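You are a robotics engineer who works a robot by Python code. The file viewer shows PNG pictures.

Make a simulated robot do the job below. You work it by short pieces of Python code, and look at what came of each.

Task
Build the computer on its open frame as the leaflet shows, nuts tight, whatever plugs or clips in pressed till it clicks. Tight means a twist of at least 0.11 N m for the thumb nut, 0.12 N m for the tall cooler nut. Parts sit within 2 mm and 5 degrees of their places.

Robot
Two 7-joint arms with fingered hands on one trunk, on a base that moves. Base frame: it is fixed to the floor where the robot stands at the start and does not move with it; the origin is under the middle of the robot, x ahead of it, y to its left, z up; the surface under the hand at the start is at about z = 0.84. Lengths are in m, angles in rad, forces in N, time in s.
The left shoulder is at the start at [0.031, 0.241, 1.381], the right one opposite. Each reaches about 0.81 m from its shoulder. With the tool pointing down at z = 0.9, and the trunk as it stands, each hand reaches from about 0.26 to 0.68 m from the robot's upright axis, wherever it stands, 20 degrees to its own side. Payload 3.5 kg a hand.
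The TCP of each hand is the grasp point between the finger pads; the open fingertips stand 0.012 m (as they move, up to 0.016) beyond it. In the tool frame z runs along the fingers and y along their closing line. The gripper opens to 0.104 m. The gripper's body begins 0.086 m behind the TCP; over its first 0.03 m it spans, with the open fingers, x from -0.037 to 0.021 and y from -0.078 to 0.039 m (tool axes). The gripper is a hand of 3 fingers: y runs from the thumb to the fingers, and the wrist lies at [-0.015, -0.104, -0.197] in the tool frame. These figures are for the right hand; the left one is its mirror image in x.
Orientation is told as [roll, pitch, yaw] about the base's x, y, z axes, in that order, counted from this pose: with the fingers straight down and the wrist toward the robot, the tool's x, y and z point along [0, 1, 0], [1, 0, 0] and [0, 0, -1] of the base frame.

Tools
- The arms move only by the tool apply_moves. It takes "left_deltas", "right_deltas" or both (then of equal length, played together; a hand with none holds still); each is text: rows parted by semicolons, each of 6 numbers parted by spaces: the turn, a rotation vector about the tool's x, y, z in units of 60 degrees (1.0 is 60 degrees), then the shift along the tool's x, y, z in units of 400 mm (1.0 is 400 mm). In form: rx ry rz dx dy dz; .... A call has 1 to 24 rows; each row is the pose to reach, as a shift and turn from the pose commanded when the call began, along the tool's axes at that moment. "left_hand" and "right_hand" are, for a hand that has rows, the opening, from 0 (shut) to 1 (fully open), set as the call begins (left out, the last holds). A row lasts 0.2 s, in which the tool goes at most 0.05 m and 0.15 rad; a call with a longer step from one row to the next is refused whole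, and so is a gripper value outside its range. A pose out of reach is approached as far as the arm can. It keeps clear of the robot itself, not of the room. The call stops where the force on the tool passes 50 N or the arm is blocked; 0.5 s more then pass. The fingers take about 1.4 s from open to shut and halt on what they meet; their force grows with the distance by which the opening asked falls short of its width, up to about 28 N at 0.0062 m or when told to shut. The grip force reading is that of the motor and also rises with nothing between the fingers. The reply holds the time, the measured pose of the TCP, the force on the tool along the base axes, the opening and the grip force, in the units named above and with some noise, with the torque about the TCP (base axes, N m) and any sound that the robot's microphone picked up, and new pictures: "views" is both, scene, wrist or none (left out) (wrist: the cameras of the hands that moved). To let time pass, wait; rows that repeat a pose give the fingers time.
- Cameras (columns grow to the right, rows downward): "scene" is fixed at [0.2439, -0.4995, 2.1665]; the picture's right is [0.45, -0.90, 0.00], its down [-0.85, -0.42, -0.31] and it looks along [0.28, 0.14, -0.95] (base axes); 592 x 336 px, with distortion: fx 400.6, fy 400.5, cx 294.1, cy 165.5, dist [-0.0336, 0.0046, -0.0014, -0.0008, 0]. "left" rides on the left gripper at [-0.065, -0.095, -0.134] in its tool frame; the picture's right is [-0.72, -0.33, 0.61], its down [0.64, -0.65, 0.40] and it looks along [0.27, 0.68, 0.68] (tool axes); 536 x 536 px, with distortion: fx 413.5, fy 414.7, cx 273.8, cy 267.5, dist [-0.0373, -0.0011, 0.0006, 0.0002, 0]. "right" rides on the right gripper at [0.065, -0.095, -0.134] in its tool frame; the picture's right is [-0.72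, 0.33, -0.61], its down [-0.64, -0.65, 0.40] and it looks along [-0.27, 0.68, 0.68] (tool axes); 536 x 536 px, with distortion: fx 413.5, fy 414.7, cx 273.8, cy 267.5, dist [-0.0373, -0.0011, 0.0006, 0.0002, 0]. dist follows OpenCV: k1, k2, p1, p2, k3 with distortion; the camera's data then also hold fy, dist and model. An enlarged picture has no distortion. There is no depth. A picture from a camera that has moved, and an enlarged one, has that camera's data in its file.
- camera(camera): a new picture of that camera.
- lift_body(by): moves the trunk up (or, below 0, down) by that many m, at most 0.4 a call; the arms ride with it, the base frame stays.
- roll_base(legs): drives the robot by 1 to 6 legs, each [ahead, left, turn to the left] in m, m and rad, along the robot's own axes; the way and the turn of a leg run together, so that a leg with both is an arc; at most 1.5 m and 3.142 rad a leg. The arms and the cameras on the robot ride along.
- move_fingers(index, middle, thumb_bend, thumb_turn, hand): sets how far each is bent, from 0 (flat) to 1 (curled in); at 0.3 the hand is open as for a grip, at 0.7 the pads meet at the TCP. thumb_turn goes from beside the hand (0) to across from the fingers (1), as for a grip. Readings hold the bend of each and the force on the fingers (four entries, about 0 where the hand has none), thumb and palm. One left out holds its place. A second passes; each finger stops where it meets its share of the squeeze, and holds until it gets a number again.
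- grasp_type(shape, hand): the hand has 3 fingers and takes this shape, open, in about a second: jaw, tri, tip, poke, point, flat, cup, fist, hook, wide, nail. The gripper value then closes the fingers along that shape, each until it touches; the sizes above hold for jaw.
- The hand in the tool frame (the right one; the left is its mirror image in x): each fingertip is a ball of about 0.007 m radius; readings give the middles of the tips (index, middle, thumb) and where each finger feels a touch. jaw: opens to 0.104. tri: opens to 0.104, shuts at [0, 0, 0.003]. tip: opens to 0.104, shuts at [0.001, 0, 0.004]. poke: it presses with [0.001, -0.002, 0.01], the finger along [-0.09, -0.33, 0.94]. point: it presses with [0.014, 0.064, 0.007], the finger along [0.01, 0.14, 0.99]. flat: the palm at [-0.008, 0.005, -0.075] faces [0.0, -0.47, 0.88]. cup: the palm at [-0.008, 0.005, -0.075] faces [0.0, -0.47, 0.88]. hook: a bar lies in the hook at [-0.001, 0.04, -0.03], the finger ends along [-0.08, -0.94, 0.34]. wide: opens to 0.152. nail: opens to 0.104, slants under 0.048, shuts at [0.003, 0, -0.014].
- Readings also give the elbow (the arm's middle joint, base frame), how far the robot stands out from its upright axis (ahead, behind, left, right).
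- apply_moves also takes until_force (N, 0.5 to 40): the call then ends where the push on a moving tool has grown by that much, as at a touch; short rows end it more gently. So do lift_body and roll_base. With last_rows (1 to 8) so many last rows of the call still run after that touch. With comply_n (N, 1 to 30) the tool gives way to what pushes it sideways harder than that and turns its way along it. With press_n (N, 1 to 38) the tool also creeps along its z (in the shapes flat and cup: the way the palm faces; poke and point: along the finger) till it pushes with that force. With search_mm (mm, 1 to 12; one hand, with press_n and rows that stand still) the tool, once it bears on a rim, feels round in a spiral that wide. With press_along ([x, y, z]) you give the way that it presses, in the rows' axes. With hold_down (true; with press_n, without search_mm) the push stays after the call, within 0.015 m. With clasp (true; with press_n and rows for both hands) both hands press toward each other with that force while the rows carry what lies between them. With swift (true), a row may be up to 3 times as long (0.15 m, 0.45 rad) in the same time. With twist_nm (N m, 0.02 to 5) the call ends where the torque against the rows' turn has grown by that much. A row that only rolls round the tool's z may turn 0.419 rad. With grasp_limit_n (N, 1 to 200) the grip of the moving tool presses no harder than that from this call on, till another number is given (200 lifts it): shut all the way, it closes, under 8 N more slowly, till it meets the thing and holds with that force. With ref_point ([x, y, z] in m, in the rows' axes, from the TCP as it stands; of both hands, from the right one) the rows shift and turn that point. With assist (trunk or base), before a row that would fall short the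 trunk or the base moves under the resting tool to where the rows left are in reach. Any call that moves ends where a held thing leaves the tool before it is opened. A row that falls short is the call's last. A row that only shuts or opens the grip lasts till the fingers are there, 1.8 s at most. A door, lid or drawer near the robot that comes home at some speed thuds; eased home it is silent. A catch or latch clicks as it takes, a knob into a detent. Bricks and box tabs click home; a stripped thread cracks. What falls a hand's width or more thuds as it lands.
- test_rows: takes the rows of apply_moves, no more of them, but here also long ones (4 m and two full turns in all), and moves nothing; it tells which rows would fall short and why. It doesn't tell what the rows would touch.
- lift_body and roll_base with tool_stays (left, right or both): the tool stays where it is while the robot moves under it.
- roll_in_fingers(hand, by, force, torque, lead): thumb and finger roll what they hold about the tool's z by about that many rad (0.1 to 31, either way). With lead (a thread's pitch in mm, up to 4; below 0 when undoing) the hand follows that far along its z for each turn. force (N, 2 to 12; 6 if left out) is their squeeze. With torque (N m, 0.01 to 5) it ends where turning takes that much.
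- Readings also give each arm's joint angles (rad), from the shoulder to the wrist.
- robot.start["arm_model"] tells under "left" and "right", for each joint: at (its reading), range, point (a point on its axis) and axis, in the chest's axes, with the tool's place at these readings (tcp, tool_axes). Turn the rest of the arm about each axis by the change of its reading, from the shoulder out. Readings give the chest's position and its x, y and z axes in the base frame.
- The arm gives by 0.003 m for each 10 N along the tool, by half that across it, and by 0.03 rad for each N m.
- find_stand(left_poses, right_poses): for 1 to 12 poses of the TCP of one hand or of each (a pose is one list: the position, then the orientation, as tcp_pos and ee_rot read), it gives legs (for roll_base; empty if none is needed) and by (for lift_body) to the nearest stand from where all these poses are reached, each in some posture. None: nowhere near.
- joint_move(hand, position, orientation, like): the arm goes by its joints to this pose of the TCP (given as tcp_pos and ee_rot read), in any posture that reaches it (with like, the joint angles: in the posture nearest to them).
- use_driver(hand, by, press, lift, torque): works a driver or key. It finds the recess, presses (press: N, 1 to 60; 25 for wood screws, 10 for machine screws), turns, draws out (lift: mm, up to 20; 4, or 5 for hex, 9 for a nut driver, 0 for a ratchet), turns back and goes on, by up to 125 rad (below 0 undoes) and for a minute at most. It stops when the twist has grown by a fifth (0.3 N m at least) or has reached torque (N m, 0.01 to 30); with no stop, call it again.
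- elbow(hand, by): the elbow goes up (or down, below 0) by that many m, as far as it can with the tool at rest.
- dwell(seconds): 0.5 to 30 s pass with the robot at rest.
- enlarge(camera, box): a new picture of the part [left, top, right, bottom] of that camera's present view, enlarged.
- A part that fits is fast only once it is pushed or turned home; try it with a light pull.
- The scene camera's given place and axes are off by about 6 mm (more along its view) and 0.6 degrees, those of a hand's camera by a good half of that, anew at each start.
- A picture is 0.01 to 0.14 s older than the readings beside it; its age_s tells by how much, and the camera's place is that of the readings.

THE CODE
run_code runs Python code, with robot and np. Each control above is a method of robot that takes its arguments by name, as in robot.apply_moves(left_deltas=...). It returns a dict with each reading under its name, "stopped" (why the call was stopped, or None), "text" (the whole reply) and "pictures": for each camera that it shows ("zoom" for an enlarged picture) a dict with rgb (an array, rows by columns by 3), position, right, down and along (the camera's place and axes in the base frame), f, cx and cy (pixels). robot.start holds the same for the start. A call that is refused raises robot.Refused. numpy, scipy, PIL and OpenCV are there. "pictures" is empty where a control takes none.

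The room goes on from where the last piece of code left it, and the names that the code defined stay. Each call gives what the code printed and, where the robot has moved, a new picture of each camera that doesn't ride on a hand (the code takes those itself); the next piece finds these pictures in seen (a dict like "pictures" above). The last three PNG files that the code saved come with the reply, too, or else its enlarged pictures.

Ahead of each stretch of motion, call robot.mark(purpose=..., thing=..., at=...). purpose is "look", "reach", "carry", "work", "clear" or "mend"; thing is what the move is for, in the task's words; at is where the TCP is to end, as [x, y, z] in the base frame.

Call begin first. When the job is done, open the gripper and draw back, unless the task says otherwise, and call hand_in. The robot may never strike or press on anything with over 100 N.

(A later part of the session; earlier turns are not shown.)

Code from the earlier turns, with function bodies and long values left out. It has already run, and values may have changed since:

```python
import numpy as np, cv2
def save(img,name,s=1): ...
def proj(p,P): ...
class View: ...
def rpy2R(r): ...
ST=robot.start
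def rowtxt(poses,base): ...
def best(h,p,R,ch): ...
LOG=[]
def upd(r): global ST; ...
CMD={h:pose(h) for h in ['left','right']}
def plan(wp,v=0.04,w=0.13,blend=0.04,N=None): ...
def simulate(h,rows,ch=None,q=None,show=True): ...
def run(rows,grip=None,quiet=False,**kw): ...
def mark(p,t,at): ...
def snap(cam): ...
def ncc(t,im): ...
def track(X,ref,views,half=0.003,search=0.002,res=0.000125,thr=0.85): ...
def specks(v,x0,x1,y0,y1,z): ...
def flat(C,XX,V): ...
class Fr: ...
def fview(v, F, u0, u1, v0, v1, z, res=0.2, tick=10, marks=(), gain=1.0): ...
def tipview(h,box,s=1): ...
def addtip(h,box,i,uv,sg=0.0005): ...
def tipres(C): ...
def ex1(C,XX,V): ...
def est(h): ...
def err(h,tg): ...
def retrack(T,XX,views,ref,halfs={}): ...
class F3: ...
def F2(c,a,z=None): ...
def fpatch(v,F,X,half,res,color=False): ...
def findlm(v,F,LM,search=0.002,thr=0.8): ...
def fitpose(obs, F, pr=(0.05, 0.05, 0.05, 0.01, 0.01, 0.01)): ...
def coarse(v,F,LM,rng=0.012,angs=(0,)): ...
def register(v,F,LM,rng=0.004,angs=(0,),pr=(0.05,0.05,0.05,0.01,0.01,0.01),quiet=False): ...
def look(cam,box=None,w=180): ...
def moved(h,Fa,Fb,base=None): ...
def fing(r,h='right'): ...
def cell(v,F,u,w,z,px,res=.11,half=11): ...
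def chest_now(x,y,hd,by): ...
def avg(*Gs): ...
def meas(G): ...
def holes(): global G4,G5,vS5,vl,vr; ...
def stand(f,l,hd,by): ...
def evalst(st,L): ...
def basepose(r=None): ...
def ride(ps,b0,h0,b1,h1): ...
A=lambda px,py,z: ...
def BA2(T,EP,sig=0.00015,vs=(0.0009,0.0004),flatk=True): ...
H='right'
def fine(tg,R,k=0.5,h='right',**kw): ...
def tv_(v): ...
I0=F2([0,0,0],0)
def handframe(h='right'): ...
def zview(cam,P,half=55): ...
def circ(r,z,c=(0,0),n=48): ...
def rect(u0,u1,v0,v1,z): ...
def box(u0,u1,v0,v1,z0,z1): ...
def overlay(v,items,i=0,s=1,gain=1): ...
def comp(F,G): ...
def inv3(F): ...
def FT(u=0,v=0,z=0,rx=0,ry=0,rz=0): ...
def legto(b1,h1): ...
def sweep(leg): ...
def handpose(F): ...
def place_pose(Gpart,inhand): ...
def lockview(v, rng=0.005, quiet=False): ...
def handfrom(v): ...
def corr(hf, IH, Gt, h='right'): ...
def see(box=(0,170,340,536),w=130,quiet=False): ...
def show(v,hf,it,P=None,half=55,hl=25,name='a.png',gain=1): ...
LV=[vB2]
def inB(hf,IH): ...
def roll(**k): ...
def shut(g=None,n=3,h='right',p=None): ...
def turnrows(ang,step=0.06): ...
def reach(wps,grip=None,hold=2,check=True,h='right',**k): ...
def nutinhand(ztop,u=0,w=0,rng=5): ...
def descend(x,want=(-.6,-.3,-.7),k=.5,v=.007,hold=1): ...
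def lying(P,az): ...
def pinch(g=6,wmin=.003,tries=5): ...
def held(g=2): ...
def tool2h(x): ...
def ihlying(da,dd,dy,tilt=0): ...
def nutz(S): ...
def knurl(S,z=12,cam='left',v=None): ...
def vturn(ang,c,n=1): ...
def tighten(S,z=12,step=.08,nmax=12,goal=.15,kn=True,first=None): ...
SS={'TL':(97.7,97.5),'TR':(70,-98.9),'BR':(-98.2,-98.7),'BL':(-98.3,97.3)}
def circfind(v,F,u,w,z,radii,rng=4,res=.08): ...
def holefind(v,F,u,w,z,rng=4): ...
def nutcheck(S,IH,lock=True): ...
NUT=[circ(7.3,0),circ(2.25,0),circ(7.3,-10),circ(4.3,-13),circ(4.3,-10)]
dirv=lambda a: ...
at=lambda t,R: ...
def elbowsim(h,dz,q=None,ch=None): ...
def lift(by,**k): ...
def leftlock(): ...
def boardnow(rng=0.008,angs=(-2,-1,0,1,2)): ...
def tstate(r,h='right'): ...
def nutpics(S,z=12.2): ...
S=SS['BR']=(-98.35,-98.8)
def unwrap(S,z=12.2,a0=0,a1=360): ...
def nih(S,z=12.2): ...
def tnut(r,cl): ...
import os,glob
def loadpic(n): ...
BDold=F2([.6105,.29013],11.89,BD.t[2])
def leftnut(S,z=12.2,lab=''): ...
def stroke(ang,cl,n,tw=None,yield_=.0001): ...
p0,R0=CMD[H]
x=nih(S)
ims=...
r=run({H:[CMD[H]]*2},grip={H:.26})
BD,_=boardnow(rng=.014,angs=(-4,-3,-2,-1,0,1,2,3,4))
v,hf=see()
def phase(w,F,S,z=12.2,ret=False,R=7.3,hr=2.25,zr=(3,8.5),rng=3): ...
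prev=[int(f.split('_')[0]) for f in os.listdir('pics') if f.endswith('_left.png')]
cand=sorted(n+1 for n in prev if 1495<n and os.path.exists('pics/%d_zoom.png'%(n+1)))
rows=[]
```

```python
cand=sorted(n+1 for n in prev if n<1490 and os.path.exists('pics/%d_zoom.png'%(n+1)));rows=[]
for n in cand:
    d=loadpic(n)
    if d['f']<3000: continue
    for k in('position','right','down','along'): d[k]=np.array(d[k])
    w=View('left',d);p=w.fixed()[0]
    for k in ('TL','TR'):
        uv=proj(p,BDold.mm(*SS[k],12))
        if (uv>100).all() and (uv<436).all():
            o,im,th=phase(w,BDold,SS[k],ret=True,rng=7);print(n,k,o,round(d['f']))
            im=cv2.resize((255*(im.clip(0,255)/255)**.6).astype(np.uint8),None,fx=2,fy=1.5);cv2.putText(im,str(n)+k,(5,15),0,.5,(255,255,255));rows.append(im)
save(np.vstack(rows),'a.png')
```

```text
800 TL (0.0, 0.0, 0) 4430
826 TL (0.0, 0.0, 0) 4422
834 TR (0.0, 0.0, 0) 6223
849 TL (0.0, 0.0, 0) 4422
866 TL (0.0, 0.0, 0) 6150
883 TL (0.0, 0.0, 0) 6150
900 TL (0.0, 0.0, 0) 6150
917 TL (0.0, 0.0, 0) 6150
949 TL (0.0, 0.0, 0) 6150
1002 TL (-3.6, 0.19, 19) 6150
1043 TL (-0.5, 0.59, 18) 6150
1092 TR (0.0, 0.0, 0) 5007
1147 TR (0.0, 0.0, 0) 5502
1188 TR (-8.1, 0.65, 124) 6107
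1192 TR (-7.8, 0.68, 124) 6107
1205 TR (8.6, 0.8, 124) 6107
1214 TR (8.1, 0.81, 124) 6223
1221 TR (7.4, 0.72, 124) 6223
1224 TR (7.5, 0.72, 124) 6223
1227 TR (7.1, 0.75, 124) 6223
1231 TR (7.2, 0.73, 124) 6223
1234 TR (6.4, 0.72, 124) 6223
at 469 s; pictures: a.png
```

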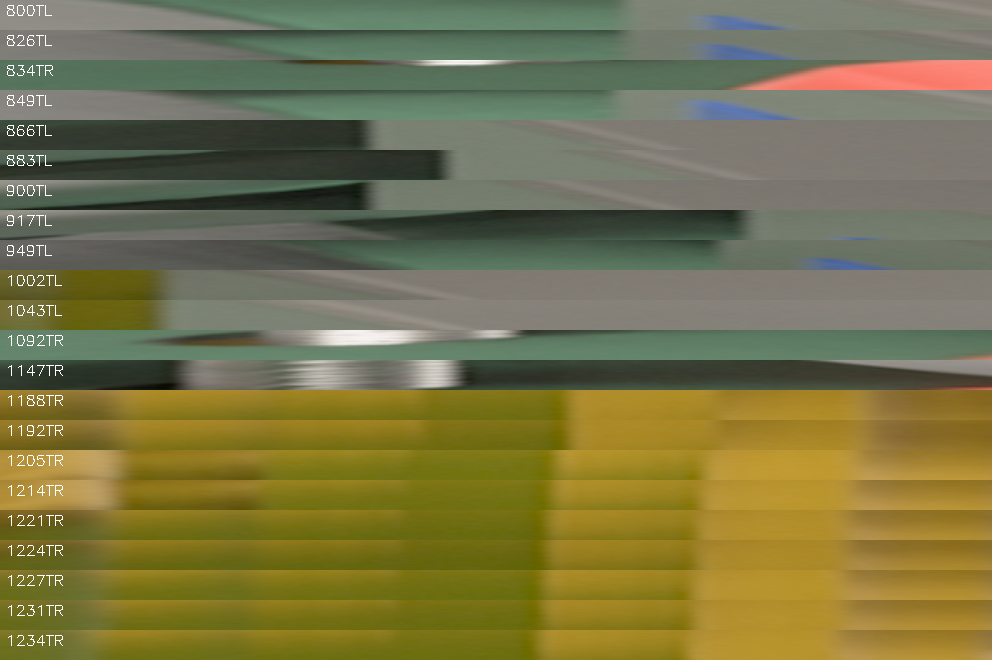

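```python
def npose(S,z,yaw,off=(1.0,-2.2)): return place_pose(comp(BD,FT(*S,z,rz=yaw-BD.a)),FT(*off,0))
def tr(wps,h='right'): print(robot.test_rows(**{h+'_deltas':rowtxt(wps,CMD[h])})['text'].split('\n')[0][:700])
p0,R0=CMD[H]
for k in ('TR','TL'):
    w=[(p0+[0,0,.03],R0),npose(SS[k],45,100),npose(SS[k],12.6,100),npose(SS[k],12.6,55)];tr(w);simulate(H,plan({H:w})[H])
    for by in (-.07,-.12,-.16):
        b_,h_=basepose();ch=chest_now(b_[0],b_[1],h_,by);print(k,by,[round(float(best(H,*npose(SS[k],12.6,y),ch)[0]),2) for y in (100,80,55)])
```

```text
every row is in reach
right rows 15 err 0.0001 margin 0.41 clear 0.096 tab row 13 elbow [ 0.4964 -0.085   1.1889] q [-0.09  1.18 -0.19  1.36  1.17 -0.53  0.1 ]
TR -0.07 [0.36, 0.67, 0.91]
TR -0.12 [0.6, 0.85, 0.93]
TR -0.16 [0.68, 0.81, 0.83]
right hand would fall short: row 2, 3, 4 (row 2: the arm is stretched; short by 0.011 m and 0.035 rad; another posture of the arm reaches the last pose; with assist the robot looks for a place from which the rows are in reach)
right rows 16 err 0.0252 margin -0.25 clear 0.028 bask row 15 elbow [0.4791 0.0919 1.1404] q [ 0.72  0.72 -0.55  0.89  0.83 -0.75  0.11]
TL -0.07 [-1.0, 0.09, 0.45]
TL -0.12 [-0.04, 0.45, 0.69]
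TL -0.16 [0.29, 0.61, 0.81]
at 469 s; pictures: scene
```

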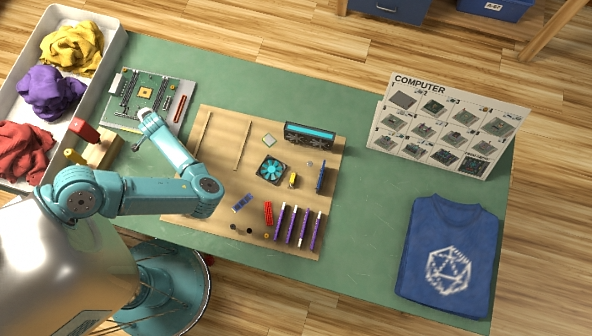

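```python
S=SS['TR'];p0,R0=CMD[H];tg=npose(S,17,88);mark('reach','thumb nut',npose(S,12.6,88)[0])
r=reach([(p0+[0,0,.03],R0),npose(S,44,88),tg],grip=.22,hold=1,v=.03,blend=.03)
v,hf=see();print(hf.inv(BD.mm(*S,12.2))*1e3);x=nih(S);a,b=show(v,hf,[(comp(BD,FT(*S,12.2)),NUT)],half=70,hl=30)
```

```text
right rows 9 err 0.0001 margin 0.44 clear 0.100 tab row 8 elbow [ 0.4923 -0.0488  1.1587] q [ 0.14  1.03 -0.07  1.02  1.68 -0.94 -1.09]
t 471.4 stopped None {}
  right [0.6991 0.2075 0.8802] [ 0.2 -0.1 88.1] F [0.1, -0.5, 0.2] T [0.02, -0.02, 0.01] w 0.0226 g 0.1 el [0.4886, -0.0476, 1.1511]
  err right [-1.8 -0.4 -0.6  0.8  3.5  1. ]
 lock right n 18 / 18 med 0.041 board off [ 0.9  0.4 -1.2] -0.06
[ 1.4938 -4.4442 -5.1101]
  nut in hand 1.58 -4.01 -4.83 0.92 by pose [ 1.4 -4.  -4.2]
at 471 s; pictures: scene, a.png
```

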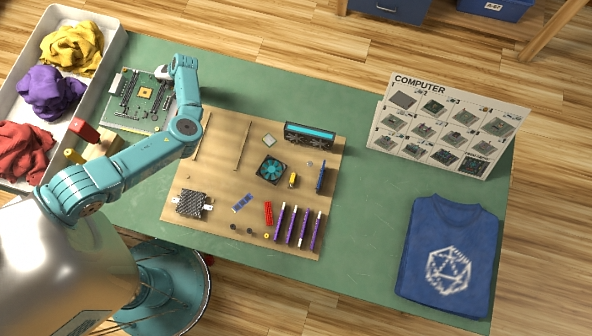

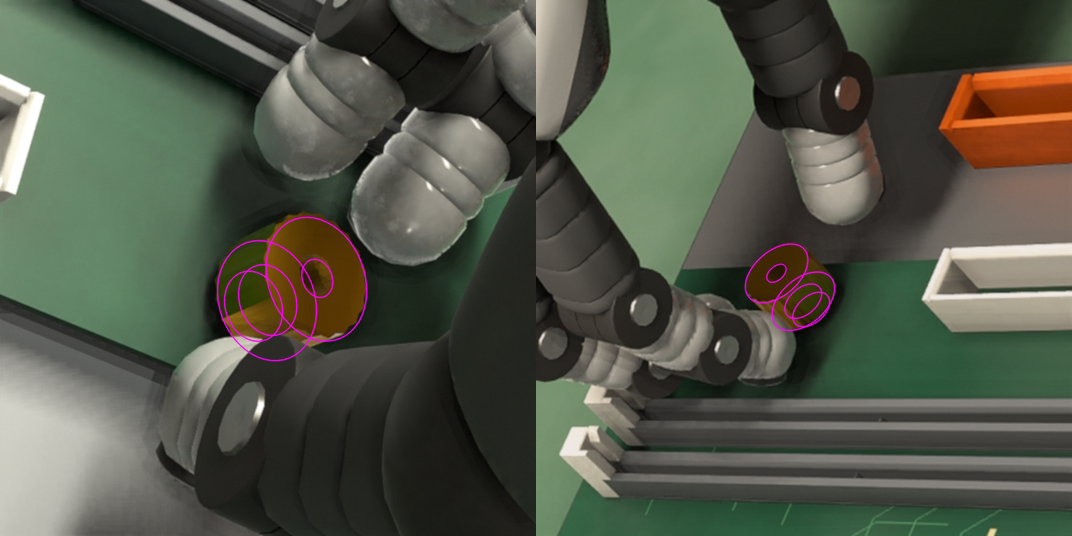

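```python
def lphase(S,z=12.2,**k):
    b=zview('left',BD.mm(*S,z),12);b.pos0,b.R0,b.d=LV[0].pos0,LV[0].R0,LV[0].d;return phase(b,BD,S,z,**k)
def tight3(S,steps=(.36,.12,.09,.09,.09,.09,.09),goal=.14,g=20,z=12.2,cl=np.array([-.0022,.0008,0]),ph=lphase):
    print('phase',ph(S,z));r,ok=pinch(g);hist=[]
    for ang in steps:
        r,t=stroke(ang,cl,max(1,int(round(ang/.06))));hist.append(t);tt=r['right_touch'] or [None]*3;print('     phase',ph(S,z))
        if t>goal+.02 or (len(hist)>1 and np.mean(hist[-2:])>goal-.005 and t>goal-.015) or np.hypot(*r['right_wrist_force'][:2])>7 or tt[0] is None or tt[1] is None or min(tt[0][1],tt[1][1])<.003: break
    return hist
r=descend(np.array([1.7,-4.2,-5.0]),want=(1,-2.0,-.2),k=.5,v=.004);x=nih(S)
if abs(x[1]+2.1)<.9 and abs(x[0]-1.2)<1.5:
    mark('work','thumb nut',CMD[H][0]);hist=tight3(S)
v,hf=see();a,b=show(v,hf,[],half=70,hl=30)
```

```text
t 472.3 stopped None {}
  right [0.7023 0.2084 0.8739] [ 0.2 -0.2 88.1] F [-0.9, -0.1, 2.7] T [0.04, 0.03, 0.06] w 0.0226 g 0.2 el [0.4894, -0.0452, 1.1497]
  nut in hand 0.57 -2.48 0.13 0.94 by pose [ 0.9 -2.2  0.7]
phase (8.0, 0.76, 124)
t 474.0 stopped None {}
  right [0.7014 0.2079 0.8746] [ 0.1 -0.1 88.1] F [-1.1, -1.2, 1.5] T [0.02, 0.01, 0.03] w 0.0039 g 20.5 el [0.4861, -0.0447, 1.1496]
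    [0.7, 0.69, 0.67, 1.0] [[0.0075, 0.0084, 0.0039], [-0.0117, 0.0073, 0.0041], [-0.0006, -0.0099, 0.0031]] [13.5, 11.1, 0.1, 0.0, 17.9, 0.1] [[0.0046, 0.0042, 0.0045], [-0.0074, 0.0048, 0.0048], [-0.0006, -0.0067, 0.0028]]
  t 475.7 None yaw 67.6 T [-0.01, -0.01, -0.01] F [-5.2, -2.1, 1.0] w 0.0044 [12.4, 11.4, 0.0, 0.0, 18.7, 0.0] [[3.9, 4.1, 2.1], [-7.2, 7.0, 5.5], [-0.9, -5.4, 2.9]] {}
     on nut -0.005
     phase (0.0, 0.0, 0)
  t 476.4 None yaw 60.7 T [0.02, -0.05, 0.03] F [-3.9, -1.5, -0.4] w 0.0044 [12.1, 12.7, 0.1, 0.0, 17.2, 0.1] [[2.7, 2.7, 2.9], [-9.0, 7.9, 4.5], [-2.0, -5.8, 1.3]] {}
     on nut 0.035
     phase (0.0, 0.0, 0)
 lock right n 16 / 16 med 0.073 board off [ 0.8 -0.6 -0.4] 0.03
at 476 s; pictures: scene, a.png
```

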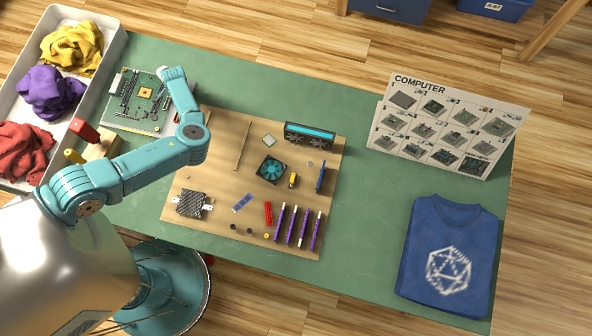

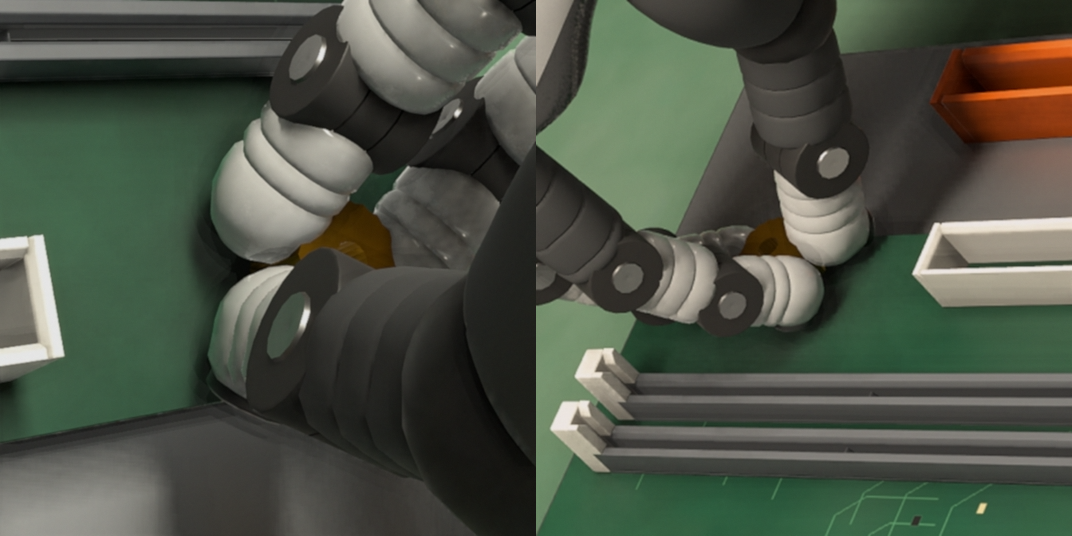

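```python
def settle_tip(S,yaw,z=12.6,g=.24,want=(-.6,.4)):
    e=est(H)[0]-CMD[H][0];tg=npose(S,z+2.5,yaw,want);tg=(tg[0]-.3*e,tg[1]);p0=CMD[H][0]
    r=run({H:[(p0+(tg[0]-p0)*s,tg[1]) for s in (.03,.08,.2,.45,.75,.95,1)]},grip={H:g},grasp_limit_n=200);return r
def nih2(S,z=12.2,radii=(2.25,7.2)):
    # nut in the hand, with the height from the board's marks where they show
    try:
        v,hf=see(quiet=True);n=len(v.lm)
    except Exception: hf=handframe();n=0
    if n<4: hf=handframe();hf.t[2]+=.0006
    x=hf.inv(BD.mm(*S,z))*1e3;a=zview(H,BD.mm(*S,z),40);u,w,s=circfind(tv_(a),I0,x[0],x[1],x[2],radii,3)
    print('  nut in hand',np.round([u,w,x[2]],2),round(s,2),'by pose',np.round(x,1),n);return np.array([u,w,x[2]])
mark('mend','thumb nut',npose(S,12.6,80)[0]);p0,R0=CMD[H];tg=npose(S,33,80,(0,0))
rows=[(p0,R0)]*2+plan({H:[(p0+[0,0,.01],R0),tg]},.008,.13,.005)[H]
r=run({H:rows},grip={H:.22},quiet=True)
r=upd(robot.grasp_type(shape='tip',hand=H))
r=settle_tip(S,80);x=nih2(S);print(lphase(S))
```

```text
t 483.9 stopped None {}
  right [0.7042 0.2098 0.8788] [-0.2  0.  80. ] F [-0.4, 0.1, 0.4] T [0.0, 0.02, -0.03] w 0.0233 g 0.1 el [0.4877, -0.0598, 1.1557]
  nut in hand [-0.25 -0.21 -3.44] 0.84 by pose [-0.4 -0.5 -3.4] 16
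(5.6, 0.15, 124)
at 484 s; pictures: scene, 1956_zoom.png, 1958_zoom.png, 1960_zoom.png
```

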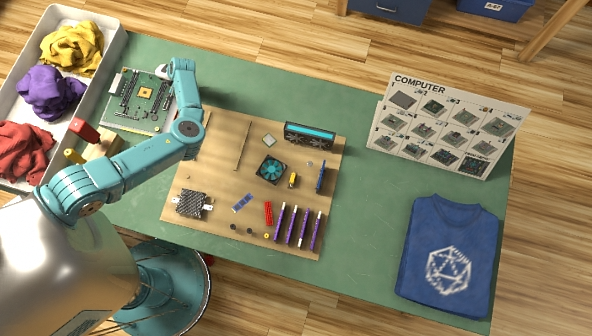

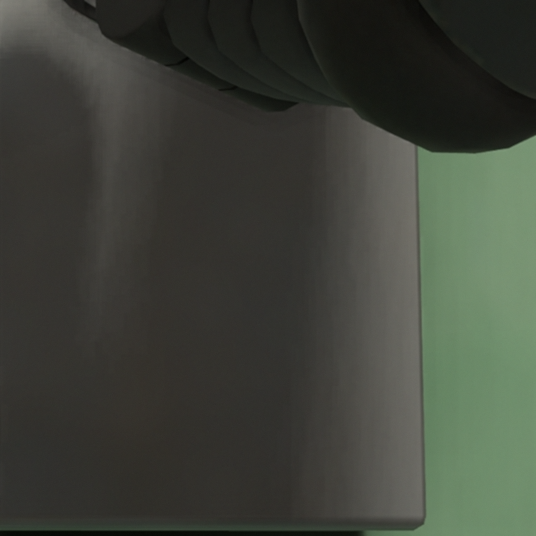

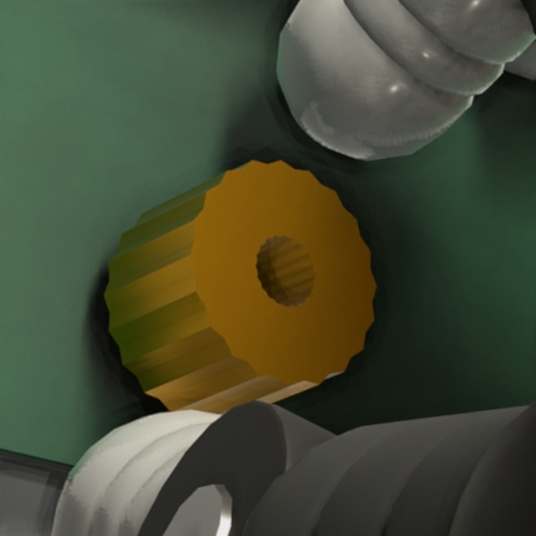

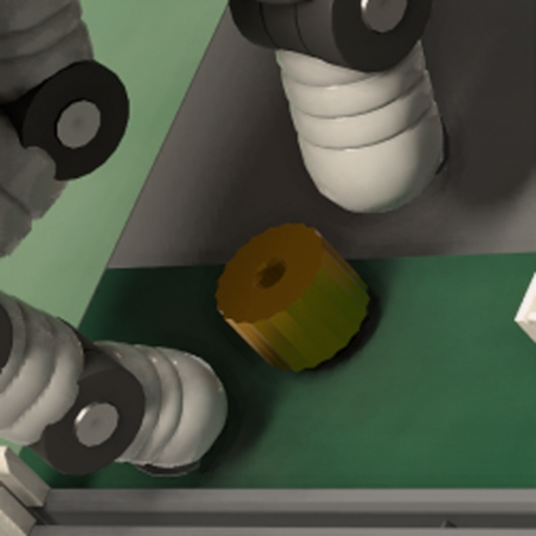

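```python
def rphase(S,z=12.2,R=7.3,N=20,hr=2.25,a=None):
    if a is None: a=zview(H,BD.mm(*S,z),40)
    u,w,s=circfind(a,BD,*S,z,(hr,R-.1),4);p=a.fixed()[0]
    th=np.radians(np.arange(0,360,.5));rr=np.arange(R-1.1,R+.7,.02)
    P=BD((u+np.outer(rr,np.cos(th)))/1e3,(w+np.outer(rr,np.sin(th)))/1e3,z/1e3);uv=proj(p,P).astype(np.float32)
    L=np.log(cv2.GaussianBlur(cv2.remap(p['rgb'],uv[...,0],uv[...,1],cv2.INTER_CUBIC).astype(np.float32),(0,0),2)+8)
    g=np.linalg.norm(np.gradient(L,axis=0),axis=2);r_=rr[g.argmax(0)];wt=np.minimum(g.max(0)/np.median(g.max(0)),1)
    A=np.c_[np.ones_like(th),np.cos(th),np.sin(th),np.cos(2*th),np.sin(2*th),np.cos(N*th),np.sin(N*th)];k=wt.copy()
    for i in range(8):
        c=np.linalg.lstsq(A*k[:,None],r_*k,rcond=None)[0];e=r_-A@c;k=wt/(1+(e/.08)**2)
    return round(float(np.degrees(np.arctan2(c[6],c[5]))/N),2),round(float(np.hypot(c[5],c[6])),2),round(float(c[0]),2),int((abs(e)<.08).sum()/2)
print(rphase(S))
r=descend(x,want=(-.6,.4,-.5),k=.4,v=.004);x=nih2(S);print(rphase(S))
if abs(x[1]-.4)<.8 and abs(x[0]+.6)<1.5:
    mark('work','thumb nut',CMD[H][0])
    for i in range(2):
        r=roll(by=.75,force=12);print(rphase(S),lphase(S));x=nih2(S)
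v,hf=see();a,b=show(v,hf,[],half=70,hl=30)
```

```text
(6.0, 0.15, 7.38, 263)
t 484.5 stopped None {}
  right [0.7044 0.2094 0.876 ] [-0.2  0.  80. ] F [0.6, -0.8, -0.5] T [0.01, -0.05, -0.02] w 0.0233 g 0.1 el [0.4837, -0.0578, 1.1519]
  nut in hand [-0.09 -0.33 -1.03] 0.84 by pose [-0.2 -0.5 -1. ] 16
(6.05, 0.15, 7.32, 271)
t 491.7 stopped None {}
  right [0.7045 0.2098 0.8756] [-0.2  0.  80. ] F [1.4, 0.6, -0.3] T [-0.01, -0.01, -0.01] w 0.0198 g 0.1 el [0.4868, -0.0584, 1.1491]
    [0.64, 0.95, 0.63, 1.0] [[0.0039, 0.0145, 0.0042], [-0.0092, -0.0042, -0.0511], [-0.0052, -0.0175, 0.0029]] [0.1, 0.0, 0.0, 0.0, 0.0, 0.0] None
['fingers rolled: 0.716', 'strokes: 2']
(8.51, 0.14, 7.3, 244) (-8.3, 0.58, 124)
  nut in hand [-0.47 -0.3  -0.63] 0.88 by pose [-0.5 -0.5 -0.6] 16
t 500.9 stopped None {}
  right [0.704  0.2107 0.8759] [-0.2  0.  80. ] F [0.1, -0.1, 0.5] T [-0.01, -0.04, -0.02] w 0.015 g 0.1 el [0.4868, -0.0584, 1.1491]
    [0.63, 0.95, 0.64, 1.0] [[0.004, 0.0147, 0.005], [-0.0089, -0.0032, -0.0505], [-0.0045, -0.0165, 0.0032]] [0.4, 0.1, 0.1, 0.1, 0.0, 0.1] [[0.0084, 0.0157, 0.0129], None, None]
['fingers rolled: 0.977', 'strokes: 3']
(4.17, 0.14, 7.34, 224) (5.5, 0.56, 124)
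  nut in hand [-0.92 -0.34 -0.74] 0.84 by pose [-1.  -0.7 -0.7] 16
 lock right n 16 / 16 med 0.076 board off [ 0.2 -0.3  0.2] 0.15
at 501 s; pictures: scene, a.png
```

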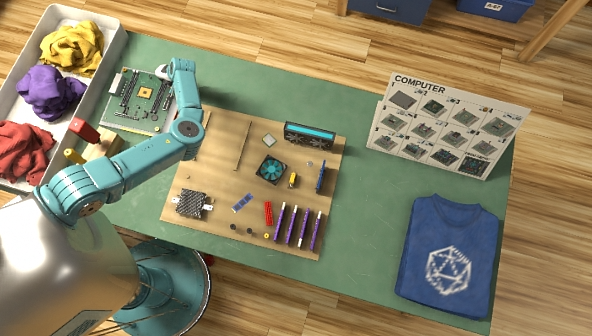

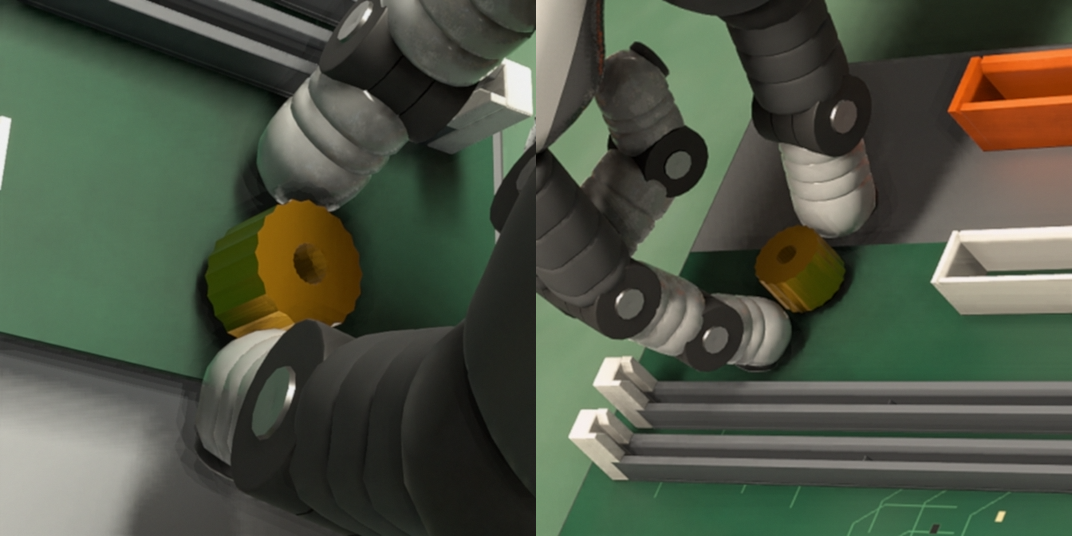

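```python
p0,R0=CMD[H];r=run({H:[(p0+R0@[-.0007,0,-.0004],R0)]},grip={H:0},grasp_limit_n=18,quiet=True);r,ok=pinch(18);print(rphase(S),lphase(S))
cl=np.array([.0003,-.0008,0]);hist=[]
for ang in (.18,.07,.06,.06,.06):
    r,t=stroke(ang,cl,max(1,int(round(ang/.06))),yield_=0);hist.append(t);print('     ',rphase(S),lphase(S),r['right_fingertips'])
    if t>.17 or (len(hist)>1 and np.mean(hist[-2:])>.14) or np.hypot(*r['right_wrist_force'][:2])>7 or not held(): break
v,hf=see();a,b=show(v,hf,[],half=70,hl=30)
```

```text
t 502.5 stopped None {}
  right [0.7047 0.2094 0.8741] [-0.2  0.  80. ] F [-0.4, -0.8, -0.3] T [0.01, 0.02, 0.04] w 0.0094 g 17.7 el [0.4868, -0.0554, 1.1535]
    [0.68, 0.99, 0.66, 1.0] [[0.0039, 0.0098, 0.0043], [-0.0079, -0.0033, -0.0565], [-0.002, -0.0122, 0.0023]] [15.8, 0.0, 0.0, 0.0, 16.5, 0.1] [[0.0029, 0.0062, 0.0039], None, [-0.0007, -0.008, 0.0022]]
(4.95, 0.14, 7.31, 153) (5.5, 0.15, 91)
  t 503.5 None yaw 69.9 T [0.03, 0.0, 0.07] F [-0.9, 2.1, 0.7] w 0.0095 [19.4, 0.0, 0.0, 0.0, 18.0, 0.0] [[3.4, 5.7, 4.0], None, [0.0, -7.0, 1.3]] {}
     on nut 0.072
      (-1.34, 0.13, 7.4, 181) (1.1, 0.31, 102) [[0.0039, 0.0098, 0.0043], [-0.0076, -0.0021, -0.0595], [-0.0016, -0.0116, 0.0016]]
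  t 503.9 None yaw 66.1 T [0.03, 0.01, 0.09] F [0.7, 0.9, -0.2] w 0.0094 [18.9, 0.1, 0.1, 0.0, 18.5, 0.1] [[2.6, 6.6, 4.5], None, [-0.7, -7.7, 1.4]] {}
     on nut 0.090
      (-4.74, 0.14, 7.35, 187) (-2.8, 0.36, 106) [[0.0039, 0.0098, 0.0043], [-0.0076, -0.0021, -0.0595], [-0.0016, -0.0116, 0.0016]]
  t 504.6 None yaw 62.6 T [0.01, 0.02, 0.14] F [0.4, -1.3, -0.8] w 0.0094 [18.5, 0.0, 0.0, 0.0, 19.4, 0.0] [[3.3, 6.3, 4.9], None, [1.0, -7.9, 1.8]] {}
     on nut 0.139
      (8.62, 0.14, 7.26, 186) (-7.3, 0.31, 110) [[0.0039, 0.0098, 0.0043], [-0.0076, -0.0021, -0.0595], [-0.0016, -0.0116, 0.0016]]
  t 505.2 None yaw 59.1 T [0.03, -0.03, 0.12] F [0.6, -1.3, -1.1] w 0.0093 [18.0, 0.1, 0.1, 0.1, 19.2, 0.1] [[2.6, 5.8, 3.7], None, [2.3, -7.7, 2.0]] {}
     on nut 0.119
      (3.3, 0.12, 7.23, 158) (5.5, 0.38, 117) [[0.0039, 0.0098, 0.0043], [-0.0076, -0.0021, -0.0595], [0.0001, -0.0129, 0.0031]]
  t 505.8 None yaw 55.6 T [0.01, -0.02, 0.12] F [1.4, -2.5, 0.0] w 0.0094 [17.2, 0.1, 0.0, 0.1, 19.9, 0.1] [[3.4, 6.2, 3.6], None, [2.6, -7.6, 2.2]] {}
     on nut 0.118
      (0.48, 0.12, 7.24, 150) (1.2, 0.45, 114) [[0.0039, 0.0098, 0.0043], [-0.0076, -0.0021, -0.0595], [0.0001, -0.0129, 0.0031]]
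 lock right n 14 / 14 med 0.067 board off [0.  0.6 0.1] 0.07
at 506 s; pictures: scene, a.png
```

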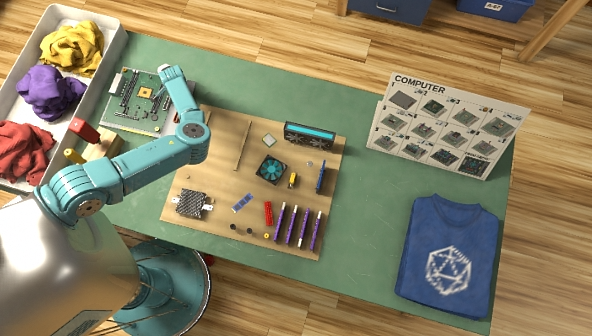

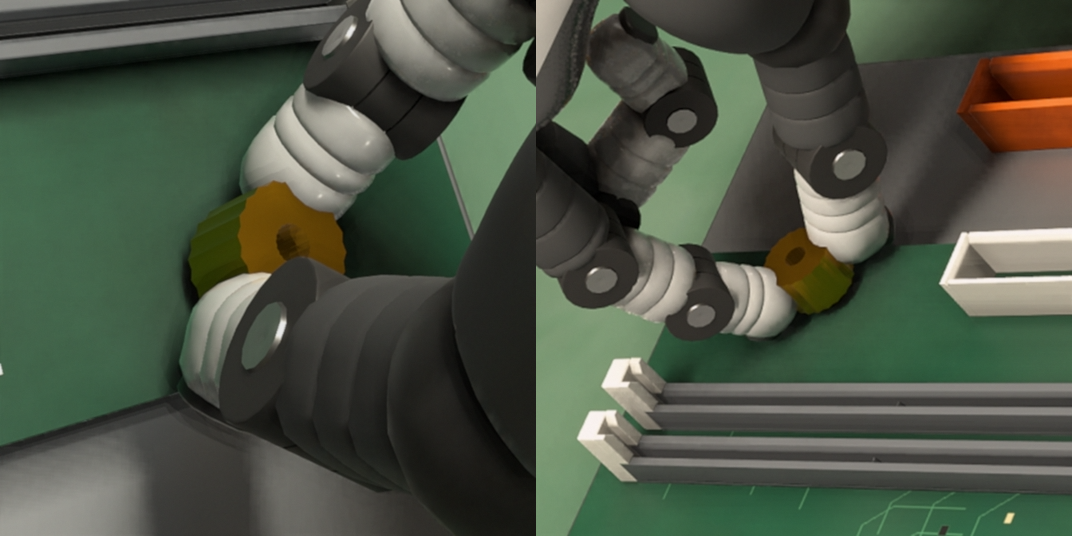

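```python
for i in range(71,80):
    r=LOG[i];print(i,r['right_tcp_pos'],r['right_fingertips'][0],r['right_fingertips'][2]);tstate(r)
save(np.hstack([cv2.resize(loadpic(n)['rgb'],(300,300)) for n in (1214,1221,1227,1234)]),'a.png')
```

```text
71 [0.7012, 0.2072, 0.8768] [0.0054, 0.0148, 0.0045] [-0.0054, -0.0176, 0.0021]
  t 285.2 None yaw 69.6 T [0.0, 0.0, 0.01] F [0.1, 0.4, 0.0] w 0.0185 [0.0, 0.0, 0.1, 0.0, 0.0, 0.0] [] {}
72 [0.7, 0.2075, 0.8742] [0.0003, 0.0183, 0.0041] [0.0002, -0.017, 0.0033]
  t 286.1 None yaw 69.7 T [-0.02, -0.02, 0.01] F [0.3, -0.4, 1.1] w 0.0199 [0.1, 0.0, 0.1, 0.0, 0.0, 0.1] [] {}
73 [0.702, 0.206, 0.8728] [0.0045, 0.0098, 0.0044] [-0.0025, -0.011, 0.0016]
  t 287.4 None yaw 69.8 T [-0.04, -0.01, 0.01] F [0.7, 0.1, -1.0] w 0.0098 [15.3, 0.1, 0.1, 0.0, 15.0, 0.1] [[2.9, 5.9, 3.9], None, [0.1, -7.8, 2.7]] {}
74 [0.704, 0.206, 0.8736] [0.0009, 0.0105, 0.003] [-0.0025, -0.011, 0.0016]
  t 288.1 None yaw 64.0 T [-0.02, -0.05, 0.05] F [4.0, -2.8, 0.3] w 0.0088 [12.4, 0.1, 0.1, 0.0, 14.0, 0.0] [[2.5, 5.3, 2.5], None, [0.6, -7.9, 2.8]] {}
75 [0.7036, 0.2057, 0.8735] [0.0009, 0.0105, 0.003] [-0.0024, -0.0111, 0.0014]
  t 288.8 None yaw 58.4 T [0.0, -0.02, 0.05] F [4.3, -1.4, -0.1] w 0.0084 [14.3, 0.0, 0.0, 0.0, 15.1, 0.0] [[0.5, 5.9, 3.1], None, [-0.2, -8.2, 4.1]] {}
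76 [0.7025, 0.2053, 0.8743] [0.0009, 0.0105, 0.003] [-0.0024, -0.0111, 0.0014]
  t 289.5 None yaw 52.4 T [-0.06, -0.01, 0.13] F [5.7, -3.2, 0.7] w 0.0081 [14.2, 0.0, 0.0, 0.1, 15.5, 0.0] [[0.6, 5.9, 3.3], None, [0.4, -9.5, 5.9]] {}
77 [0.7031, 0.204, 0.8742] [0.0009, 0.0105, 0.003] [-0.0024, -0.0111, 0.0014]
  t 290.2 None yaw 51.5 T [-0.07, -0.04, 0.12] F [4.8, -3.8, 1.0] w 0.0069 [13.2, 0.1, 0.1, 0.1, 16.3, 0.1] [[2.3, 5.9, 3.2], None, [0.9, -9.9, 7.3]] {}
78 [0.7069, 0.2009, 0.8735] [0.0007, 0.0068, 0.0027] [0.0, -0.0084, 0.0015]
  t 290.8 None yaw 46.6 T [-0.11, -0.02, 0.06] F [8.1, -9.0, 2.9] w 0.0055 [12.6, 0.1, 0.0, 0.1, 13.1, 0.0] [[4.0, 4.9, 3.6], None, [4.1, -9.8, 8.8]] {}
79 [0.7056, 0.2016, 0.8738] [0.0009, 0.0219, 0.0036] [-0.0006, -0.0216, 0.0025]
  t 292.4 None yaw 46.6 T [-0.04, 0.05, 0.0] F [0.7, 0.6, 0.6] w 0.0286 [0.1, 0.0, 0.1, 0.0, 0.0, 0.0] [] {}
at 506 s; pictures: a.png
```

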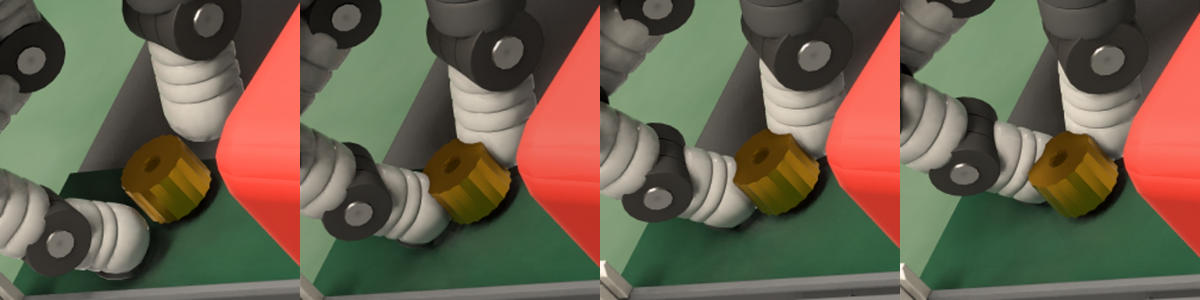

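```python
def tipstep(ang,cl,shx=0,g=None):
    c=CMD[H][0]+CMD[H][1]@cl;n=max(1,int(round(ang/.06)));rows=[(p+R@[shx,0,0],R) for p,R in vturn(ang,c,n)]
    k={} if g is None else dict(grip={H:0},grasp_limit_n=g)
    r=run({H:rows},quiet=True,**k);tstate(r);t=tnut(r,cl);Ft=rpy2R(r['right_ee_rot']).T@r['right_wrist_force'];print('     on nut %.3f'%t,'Ftool',np.round(Ft,1),rphase(S));return r,t,Ft
cl=np.array([.002,-.0008,0])
for i in range(3):
    r,t,Ft=tipstep(.06,cl,shx=.0008 if i==0 else float(np.clip(-Ft[0]*.00015,-.0006,.0006)),g=22 if i==0 else None);hist.append(t)
    if np.mean(hist[-2:])>.155 or np.hypot(*Ft[:2])>7 or not held(): break
v,hf=see();a,b=show(v,hf,[],half=70,hl=30)
```

```text
t 506.4 None yaw 52.3 T [0.02, 0.01, 0.19] F [1.1, -2.2, -0.3] w 0.0087 [20.6, 0.0, 0.0, 0.1, 21.8, 0.1] [[0.2, 5.9, 4.3], None, [4.6, -8.0, 3.1]] {}
     on nut 0.186 Ftool [-2.2 -1.1  0.3] (5.79, 0.15, 7.21, 144)
  t 506.9 None yaw 48.8 T [0.0, 0.01, 0.11] F [0.6, -2.4, 0.5] w 0.0085 [19.5, 0.0, 0.0, 0.1, 20.8, 0.0] [[1.0, 6.0, 4.2], None, [4.0, -8.2, 3.4]] {}
     on nut 0.106 Ftool [-2.  -1.4 -0.5] (3.79, 0.14, 7.23, 136)
  t 508.0 stopped in row 1 (right hand): the held thing left the tool; the commanded pose is now the measured one yaw 45.4 T [0.04, 0.0, 0.0] F [3.7, 3.8, -1.6] w 0.0037 [0.1, 0.1, 0.0, 0.1, 0.0, 0.0] [] {}
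     on nut 0.011 Ftool [0.  5.3 1.6] (2.35, 0.13, 7.32, 182)
 lock right n 9 / 13 med 0.147 board off [-1.9 -2.5 -0.5] -0.28
at 508 s; pictures: scene, a.png
```

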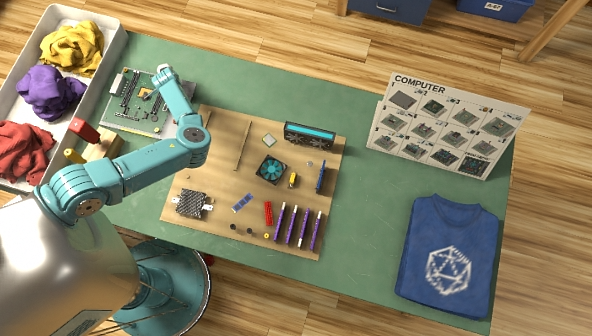

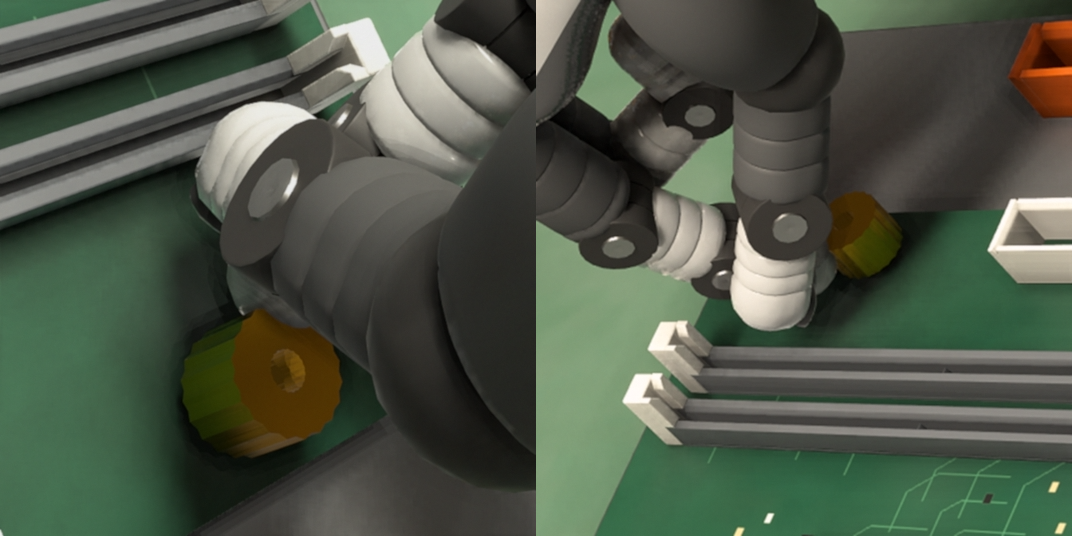

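```python
mark('clear','thumb nut',CMD[H][0]+[0,0,.03]);fing(ST)
p0,R0=CMD[H];r=run({H:[(p0+[0,0,z],R0) for z in (.003,.009,.017)]},quiet=True);tstate(r)
r=run({H:[(p0+[0,0,z],R0) for z in (.024,.03,.034)]},grip={H:.22},grasp_limit_n=200);fing(r)
BD,_=boardnow();print(BD);print(lphase(S))
```

```text
[0.72, 1.0, 0.76, 0.97] [[0.0023, 0.0016, 0.0026], [-0.0076, -0.0021, -0.0595], [0.0118, 0.0063, -0.0041]] [0.1, 0.1, 0.0, 0.1, 0.0, 0.0] None
  t 509.1 None yaw 45.6 T [0.05, -0.02, -0.02] F [-0.1, 0.8, -0.5] w 0.0 [0.0, 0.0, 0.0, 0.0, 0.0, 0.1] [] {}
t 510.2 stopped None {}
  right [0.7031 0.212  0.9091] [ 0.3 -0.1 45.6] F [0.5, -0.1, 0.7] T [0.06, 0.0, -0.03] w 0.0226 g 0.0 el [0.4829, -0.0947, 1.1701]
    [0.61, 0.93, 0.62, 1.0] [[0.0005, 0.0179, 0.0047], [-0.0093, -0.0035, -0.0474], [0.0, -0.0189, 0.0027]] [0.0, 0.0, 0.0, 0.1, 0.1, 0.1] None
  board moved F3 t=[-1.88 -2.28  0.09] rpy=[ 0. -0. -1.] 19
F3 t=[611.78 287.52 863.33] rpy=[ 0.    0.   11.89]
(2.3, 0.32, 124)
at 510 s; pictures: scene, 2105_zoom.png, 2106_zoom.png, 2108_zoom.png
```

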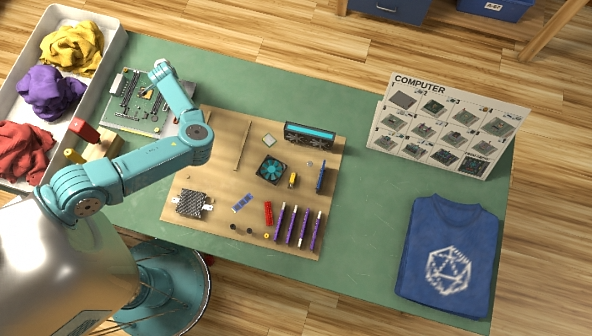

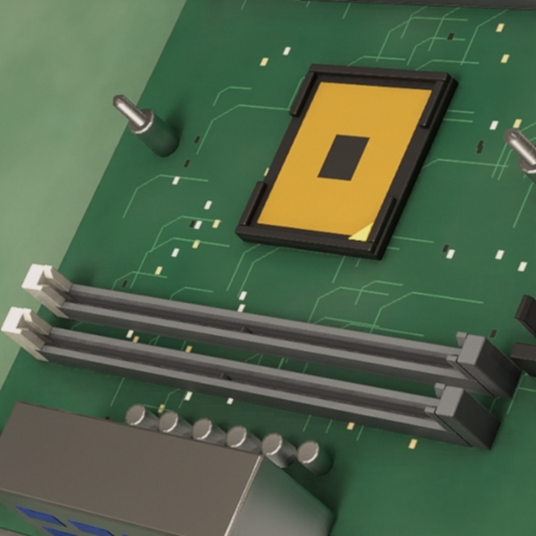

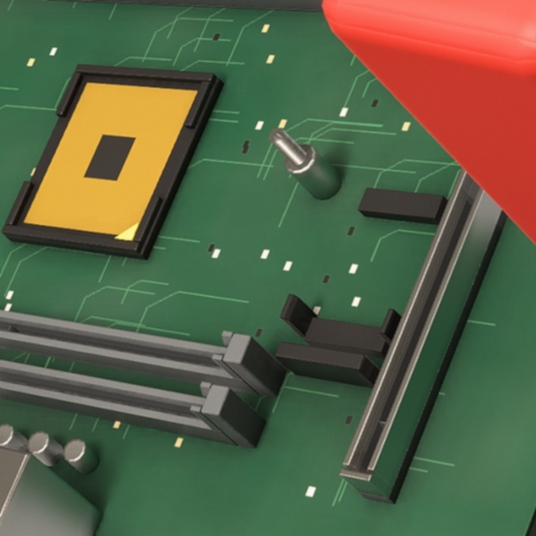

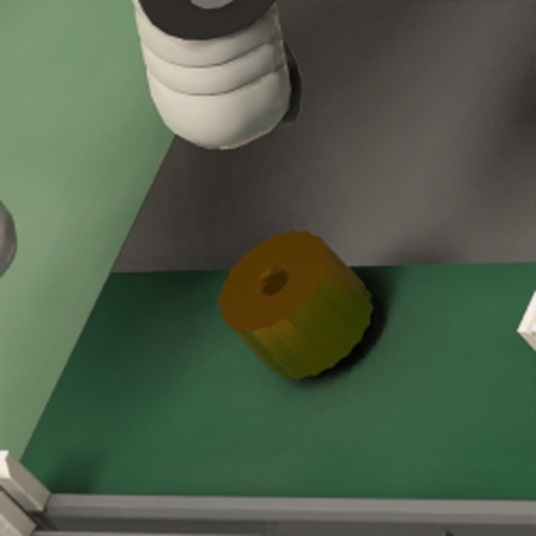

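```python
S=SS['TL'];mark('reach','thumb nut',npose(S,13.3,95)[0])
r=lift(-.095,tool_stays='right');leftlock()
w=[npose(((70+97)/2,0),55,72,(0,0)),npose(S,48,95,(0,0)),npose(S,24,95,(-.6,.8))];tr(w)
r=reach(w,grip=.22,hold=1,v=.03,blend=.025);x=nih2(S);print(rphase(S))
v,hf=see();a,b=show(v,hf,[(comp(BD,FT(*S,12.2)),NUT)],half=70,hl=30)
```

```text
t 512.2 stopped None {}
  left [0.2822 0.4392 1.1505] [ -0.1 -14.2 -26.5] F [-0.1, -0.2, -0.2] T [0.01, 0.01, -0.04] w 0.097 g 0.0 el [-0.0495, 0.4932, 1.126]
  right [0.7042 0.2115 0.9094] [ 0.3 -0.2 45.6] F [0.8, 0.1, -0.3] T [0.0, -0.02, -0.01] w 0.0227 g 0.1 el [0.4922, -0.1128, 1.1178]
 lock left n 16 / 16 med 0.034 board off [-0.  -0.3 -0.6] 0.03
every row is in reach
right rows 10 err 0.0001 margin 0.44 clear 0.037 bask row 9 elbow [0.5181 0.0995 1.0899] q [ 0.92  0.86 -0.45  0.89  1.38 -1.17 -0.86]
t 514.9 stopped None {}
  right [0.6874 0.4013 0.8862] [-0.1  0.1 95.1] F [-0.5, -0.1, -0.2] T [0.04, -0.01, -0.05] w 0.0227 g 0.0 el [0.5192, 0.1026, 1.0899]
  err right [-0.3 -2.3 -1.2 -1.4 -1.6  0.9]
  nut in hand [  1.37  -0.99 -11.79] 0.99 by pose [  1.2  -0.9 -11.8] 5
(2.96, 0.14, 7.23, 309)
 lock right n 5 / 5 med 0.066 board off [ 1.5 -0.7 -1.3] -0.0
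at 515 s; pictures: scene, a.png
```

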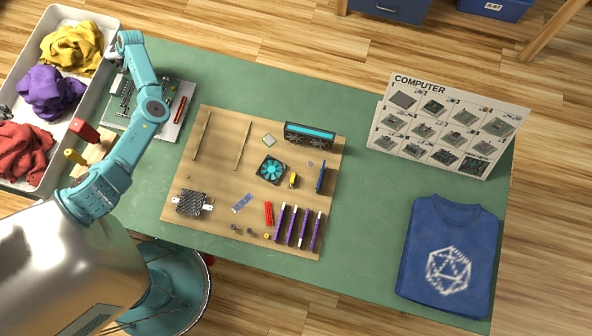

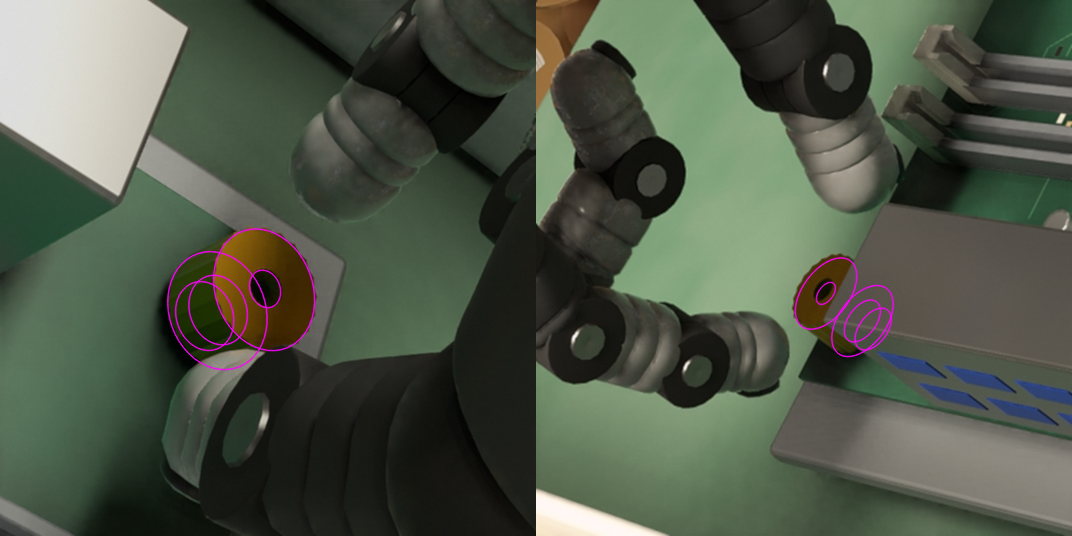

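```python
def tighttip(S,z=12.2,goal=.135,g=18,first=.15,nmax=10,R=7.3,N=20,hr=2.25,step=.07,pinched=False):
    ph=lambda:rphase(S,z,R,N,hr);per=360/N
    if not pinched:
        last=ph()[0];r,ok=pinch(g)
        if not ok: return []
    else: last=ph()[0]
    cl=np.array([.001,-.0008,0]);hist=[];tot=0;Ft=np.zeros(3)
    for i in range(nmax):
        ang=first if i==0 else step;c=CMD[H][0]+CMD[H][1]@cl;shx=float(np.clip(-Ft[0]*.00015,-.0006,.0006)) if abs(Ft[0])>1.5 else 0
        r=run({H:[(p+R_@[shx,0,0],R_) for p,R_ in vturn(ang,c,max(1,int(round(ang/.06))))]},quiet=True);tstate(r)
        t=tnut(r,cl);Ft=rpy2R(r['right_ee_rot']).T@r['right_wrist_force'];q=ph();d=(last-q[0]+3)%per-3;last=q[0];tot+=d;hist.append((tot,t))
        print('     on nut %.3f'%t,'Ftool',np.round(Ft,1),'turned %.1f total %.1f'%(d,tot),q)
        h=np.array(hist);now=np.mean(h[-4:,1]+.002*(tot-h[-4:,0]));tt=r['right_touch'] or [None]*3
        if (len(h)>1 and now>=goal) or np.hypot(*Ft[:2])>6.5 or not held() or r['stopped']: break
        if tt[0] is not None and tt[2] is not None and tt[2][0]-tt[0][0]>.003: print('skewed');break
    print('  estimate %.3f'%now);return hist
r=descend(x,want=(-.8,.8,-1.2),k=.5,v=.005);x=nih2(S)
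if abs(x[1]-.8)<.8 and abs(x[0]+.8)<1.5 and -2.5<x[2]<-.3:
    mark('work','thumb nut',CMD[H][0]);hist=tighttip(S,nmax=8)
v,hf=see();a,b=show(v,hf,[],half=70,hl=30)
```

```text
t 515.9 stopped None {}
  right [0.6878 0.4026 0.8739] [-0.1  0.1 95. ] F [0.1, -0.6, 1.6] T [-0.03, -0.01, 0.02] w 0.0227 g 0.1 el [0.513, 0.1047, 1.0823]
  nut in hand [ 0.5  0.2 -0.3] 0.98 by pose [ 0.5  0.4 -0.3] 4
 lock right n 4 / 4 med 0.020 board off [ 1.5  0.1 -0.5] -0.0
at 516 s; pictures: scene, a.png
```

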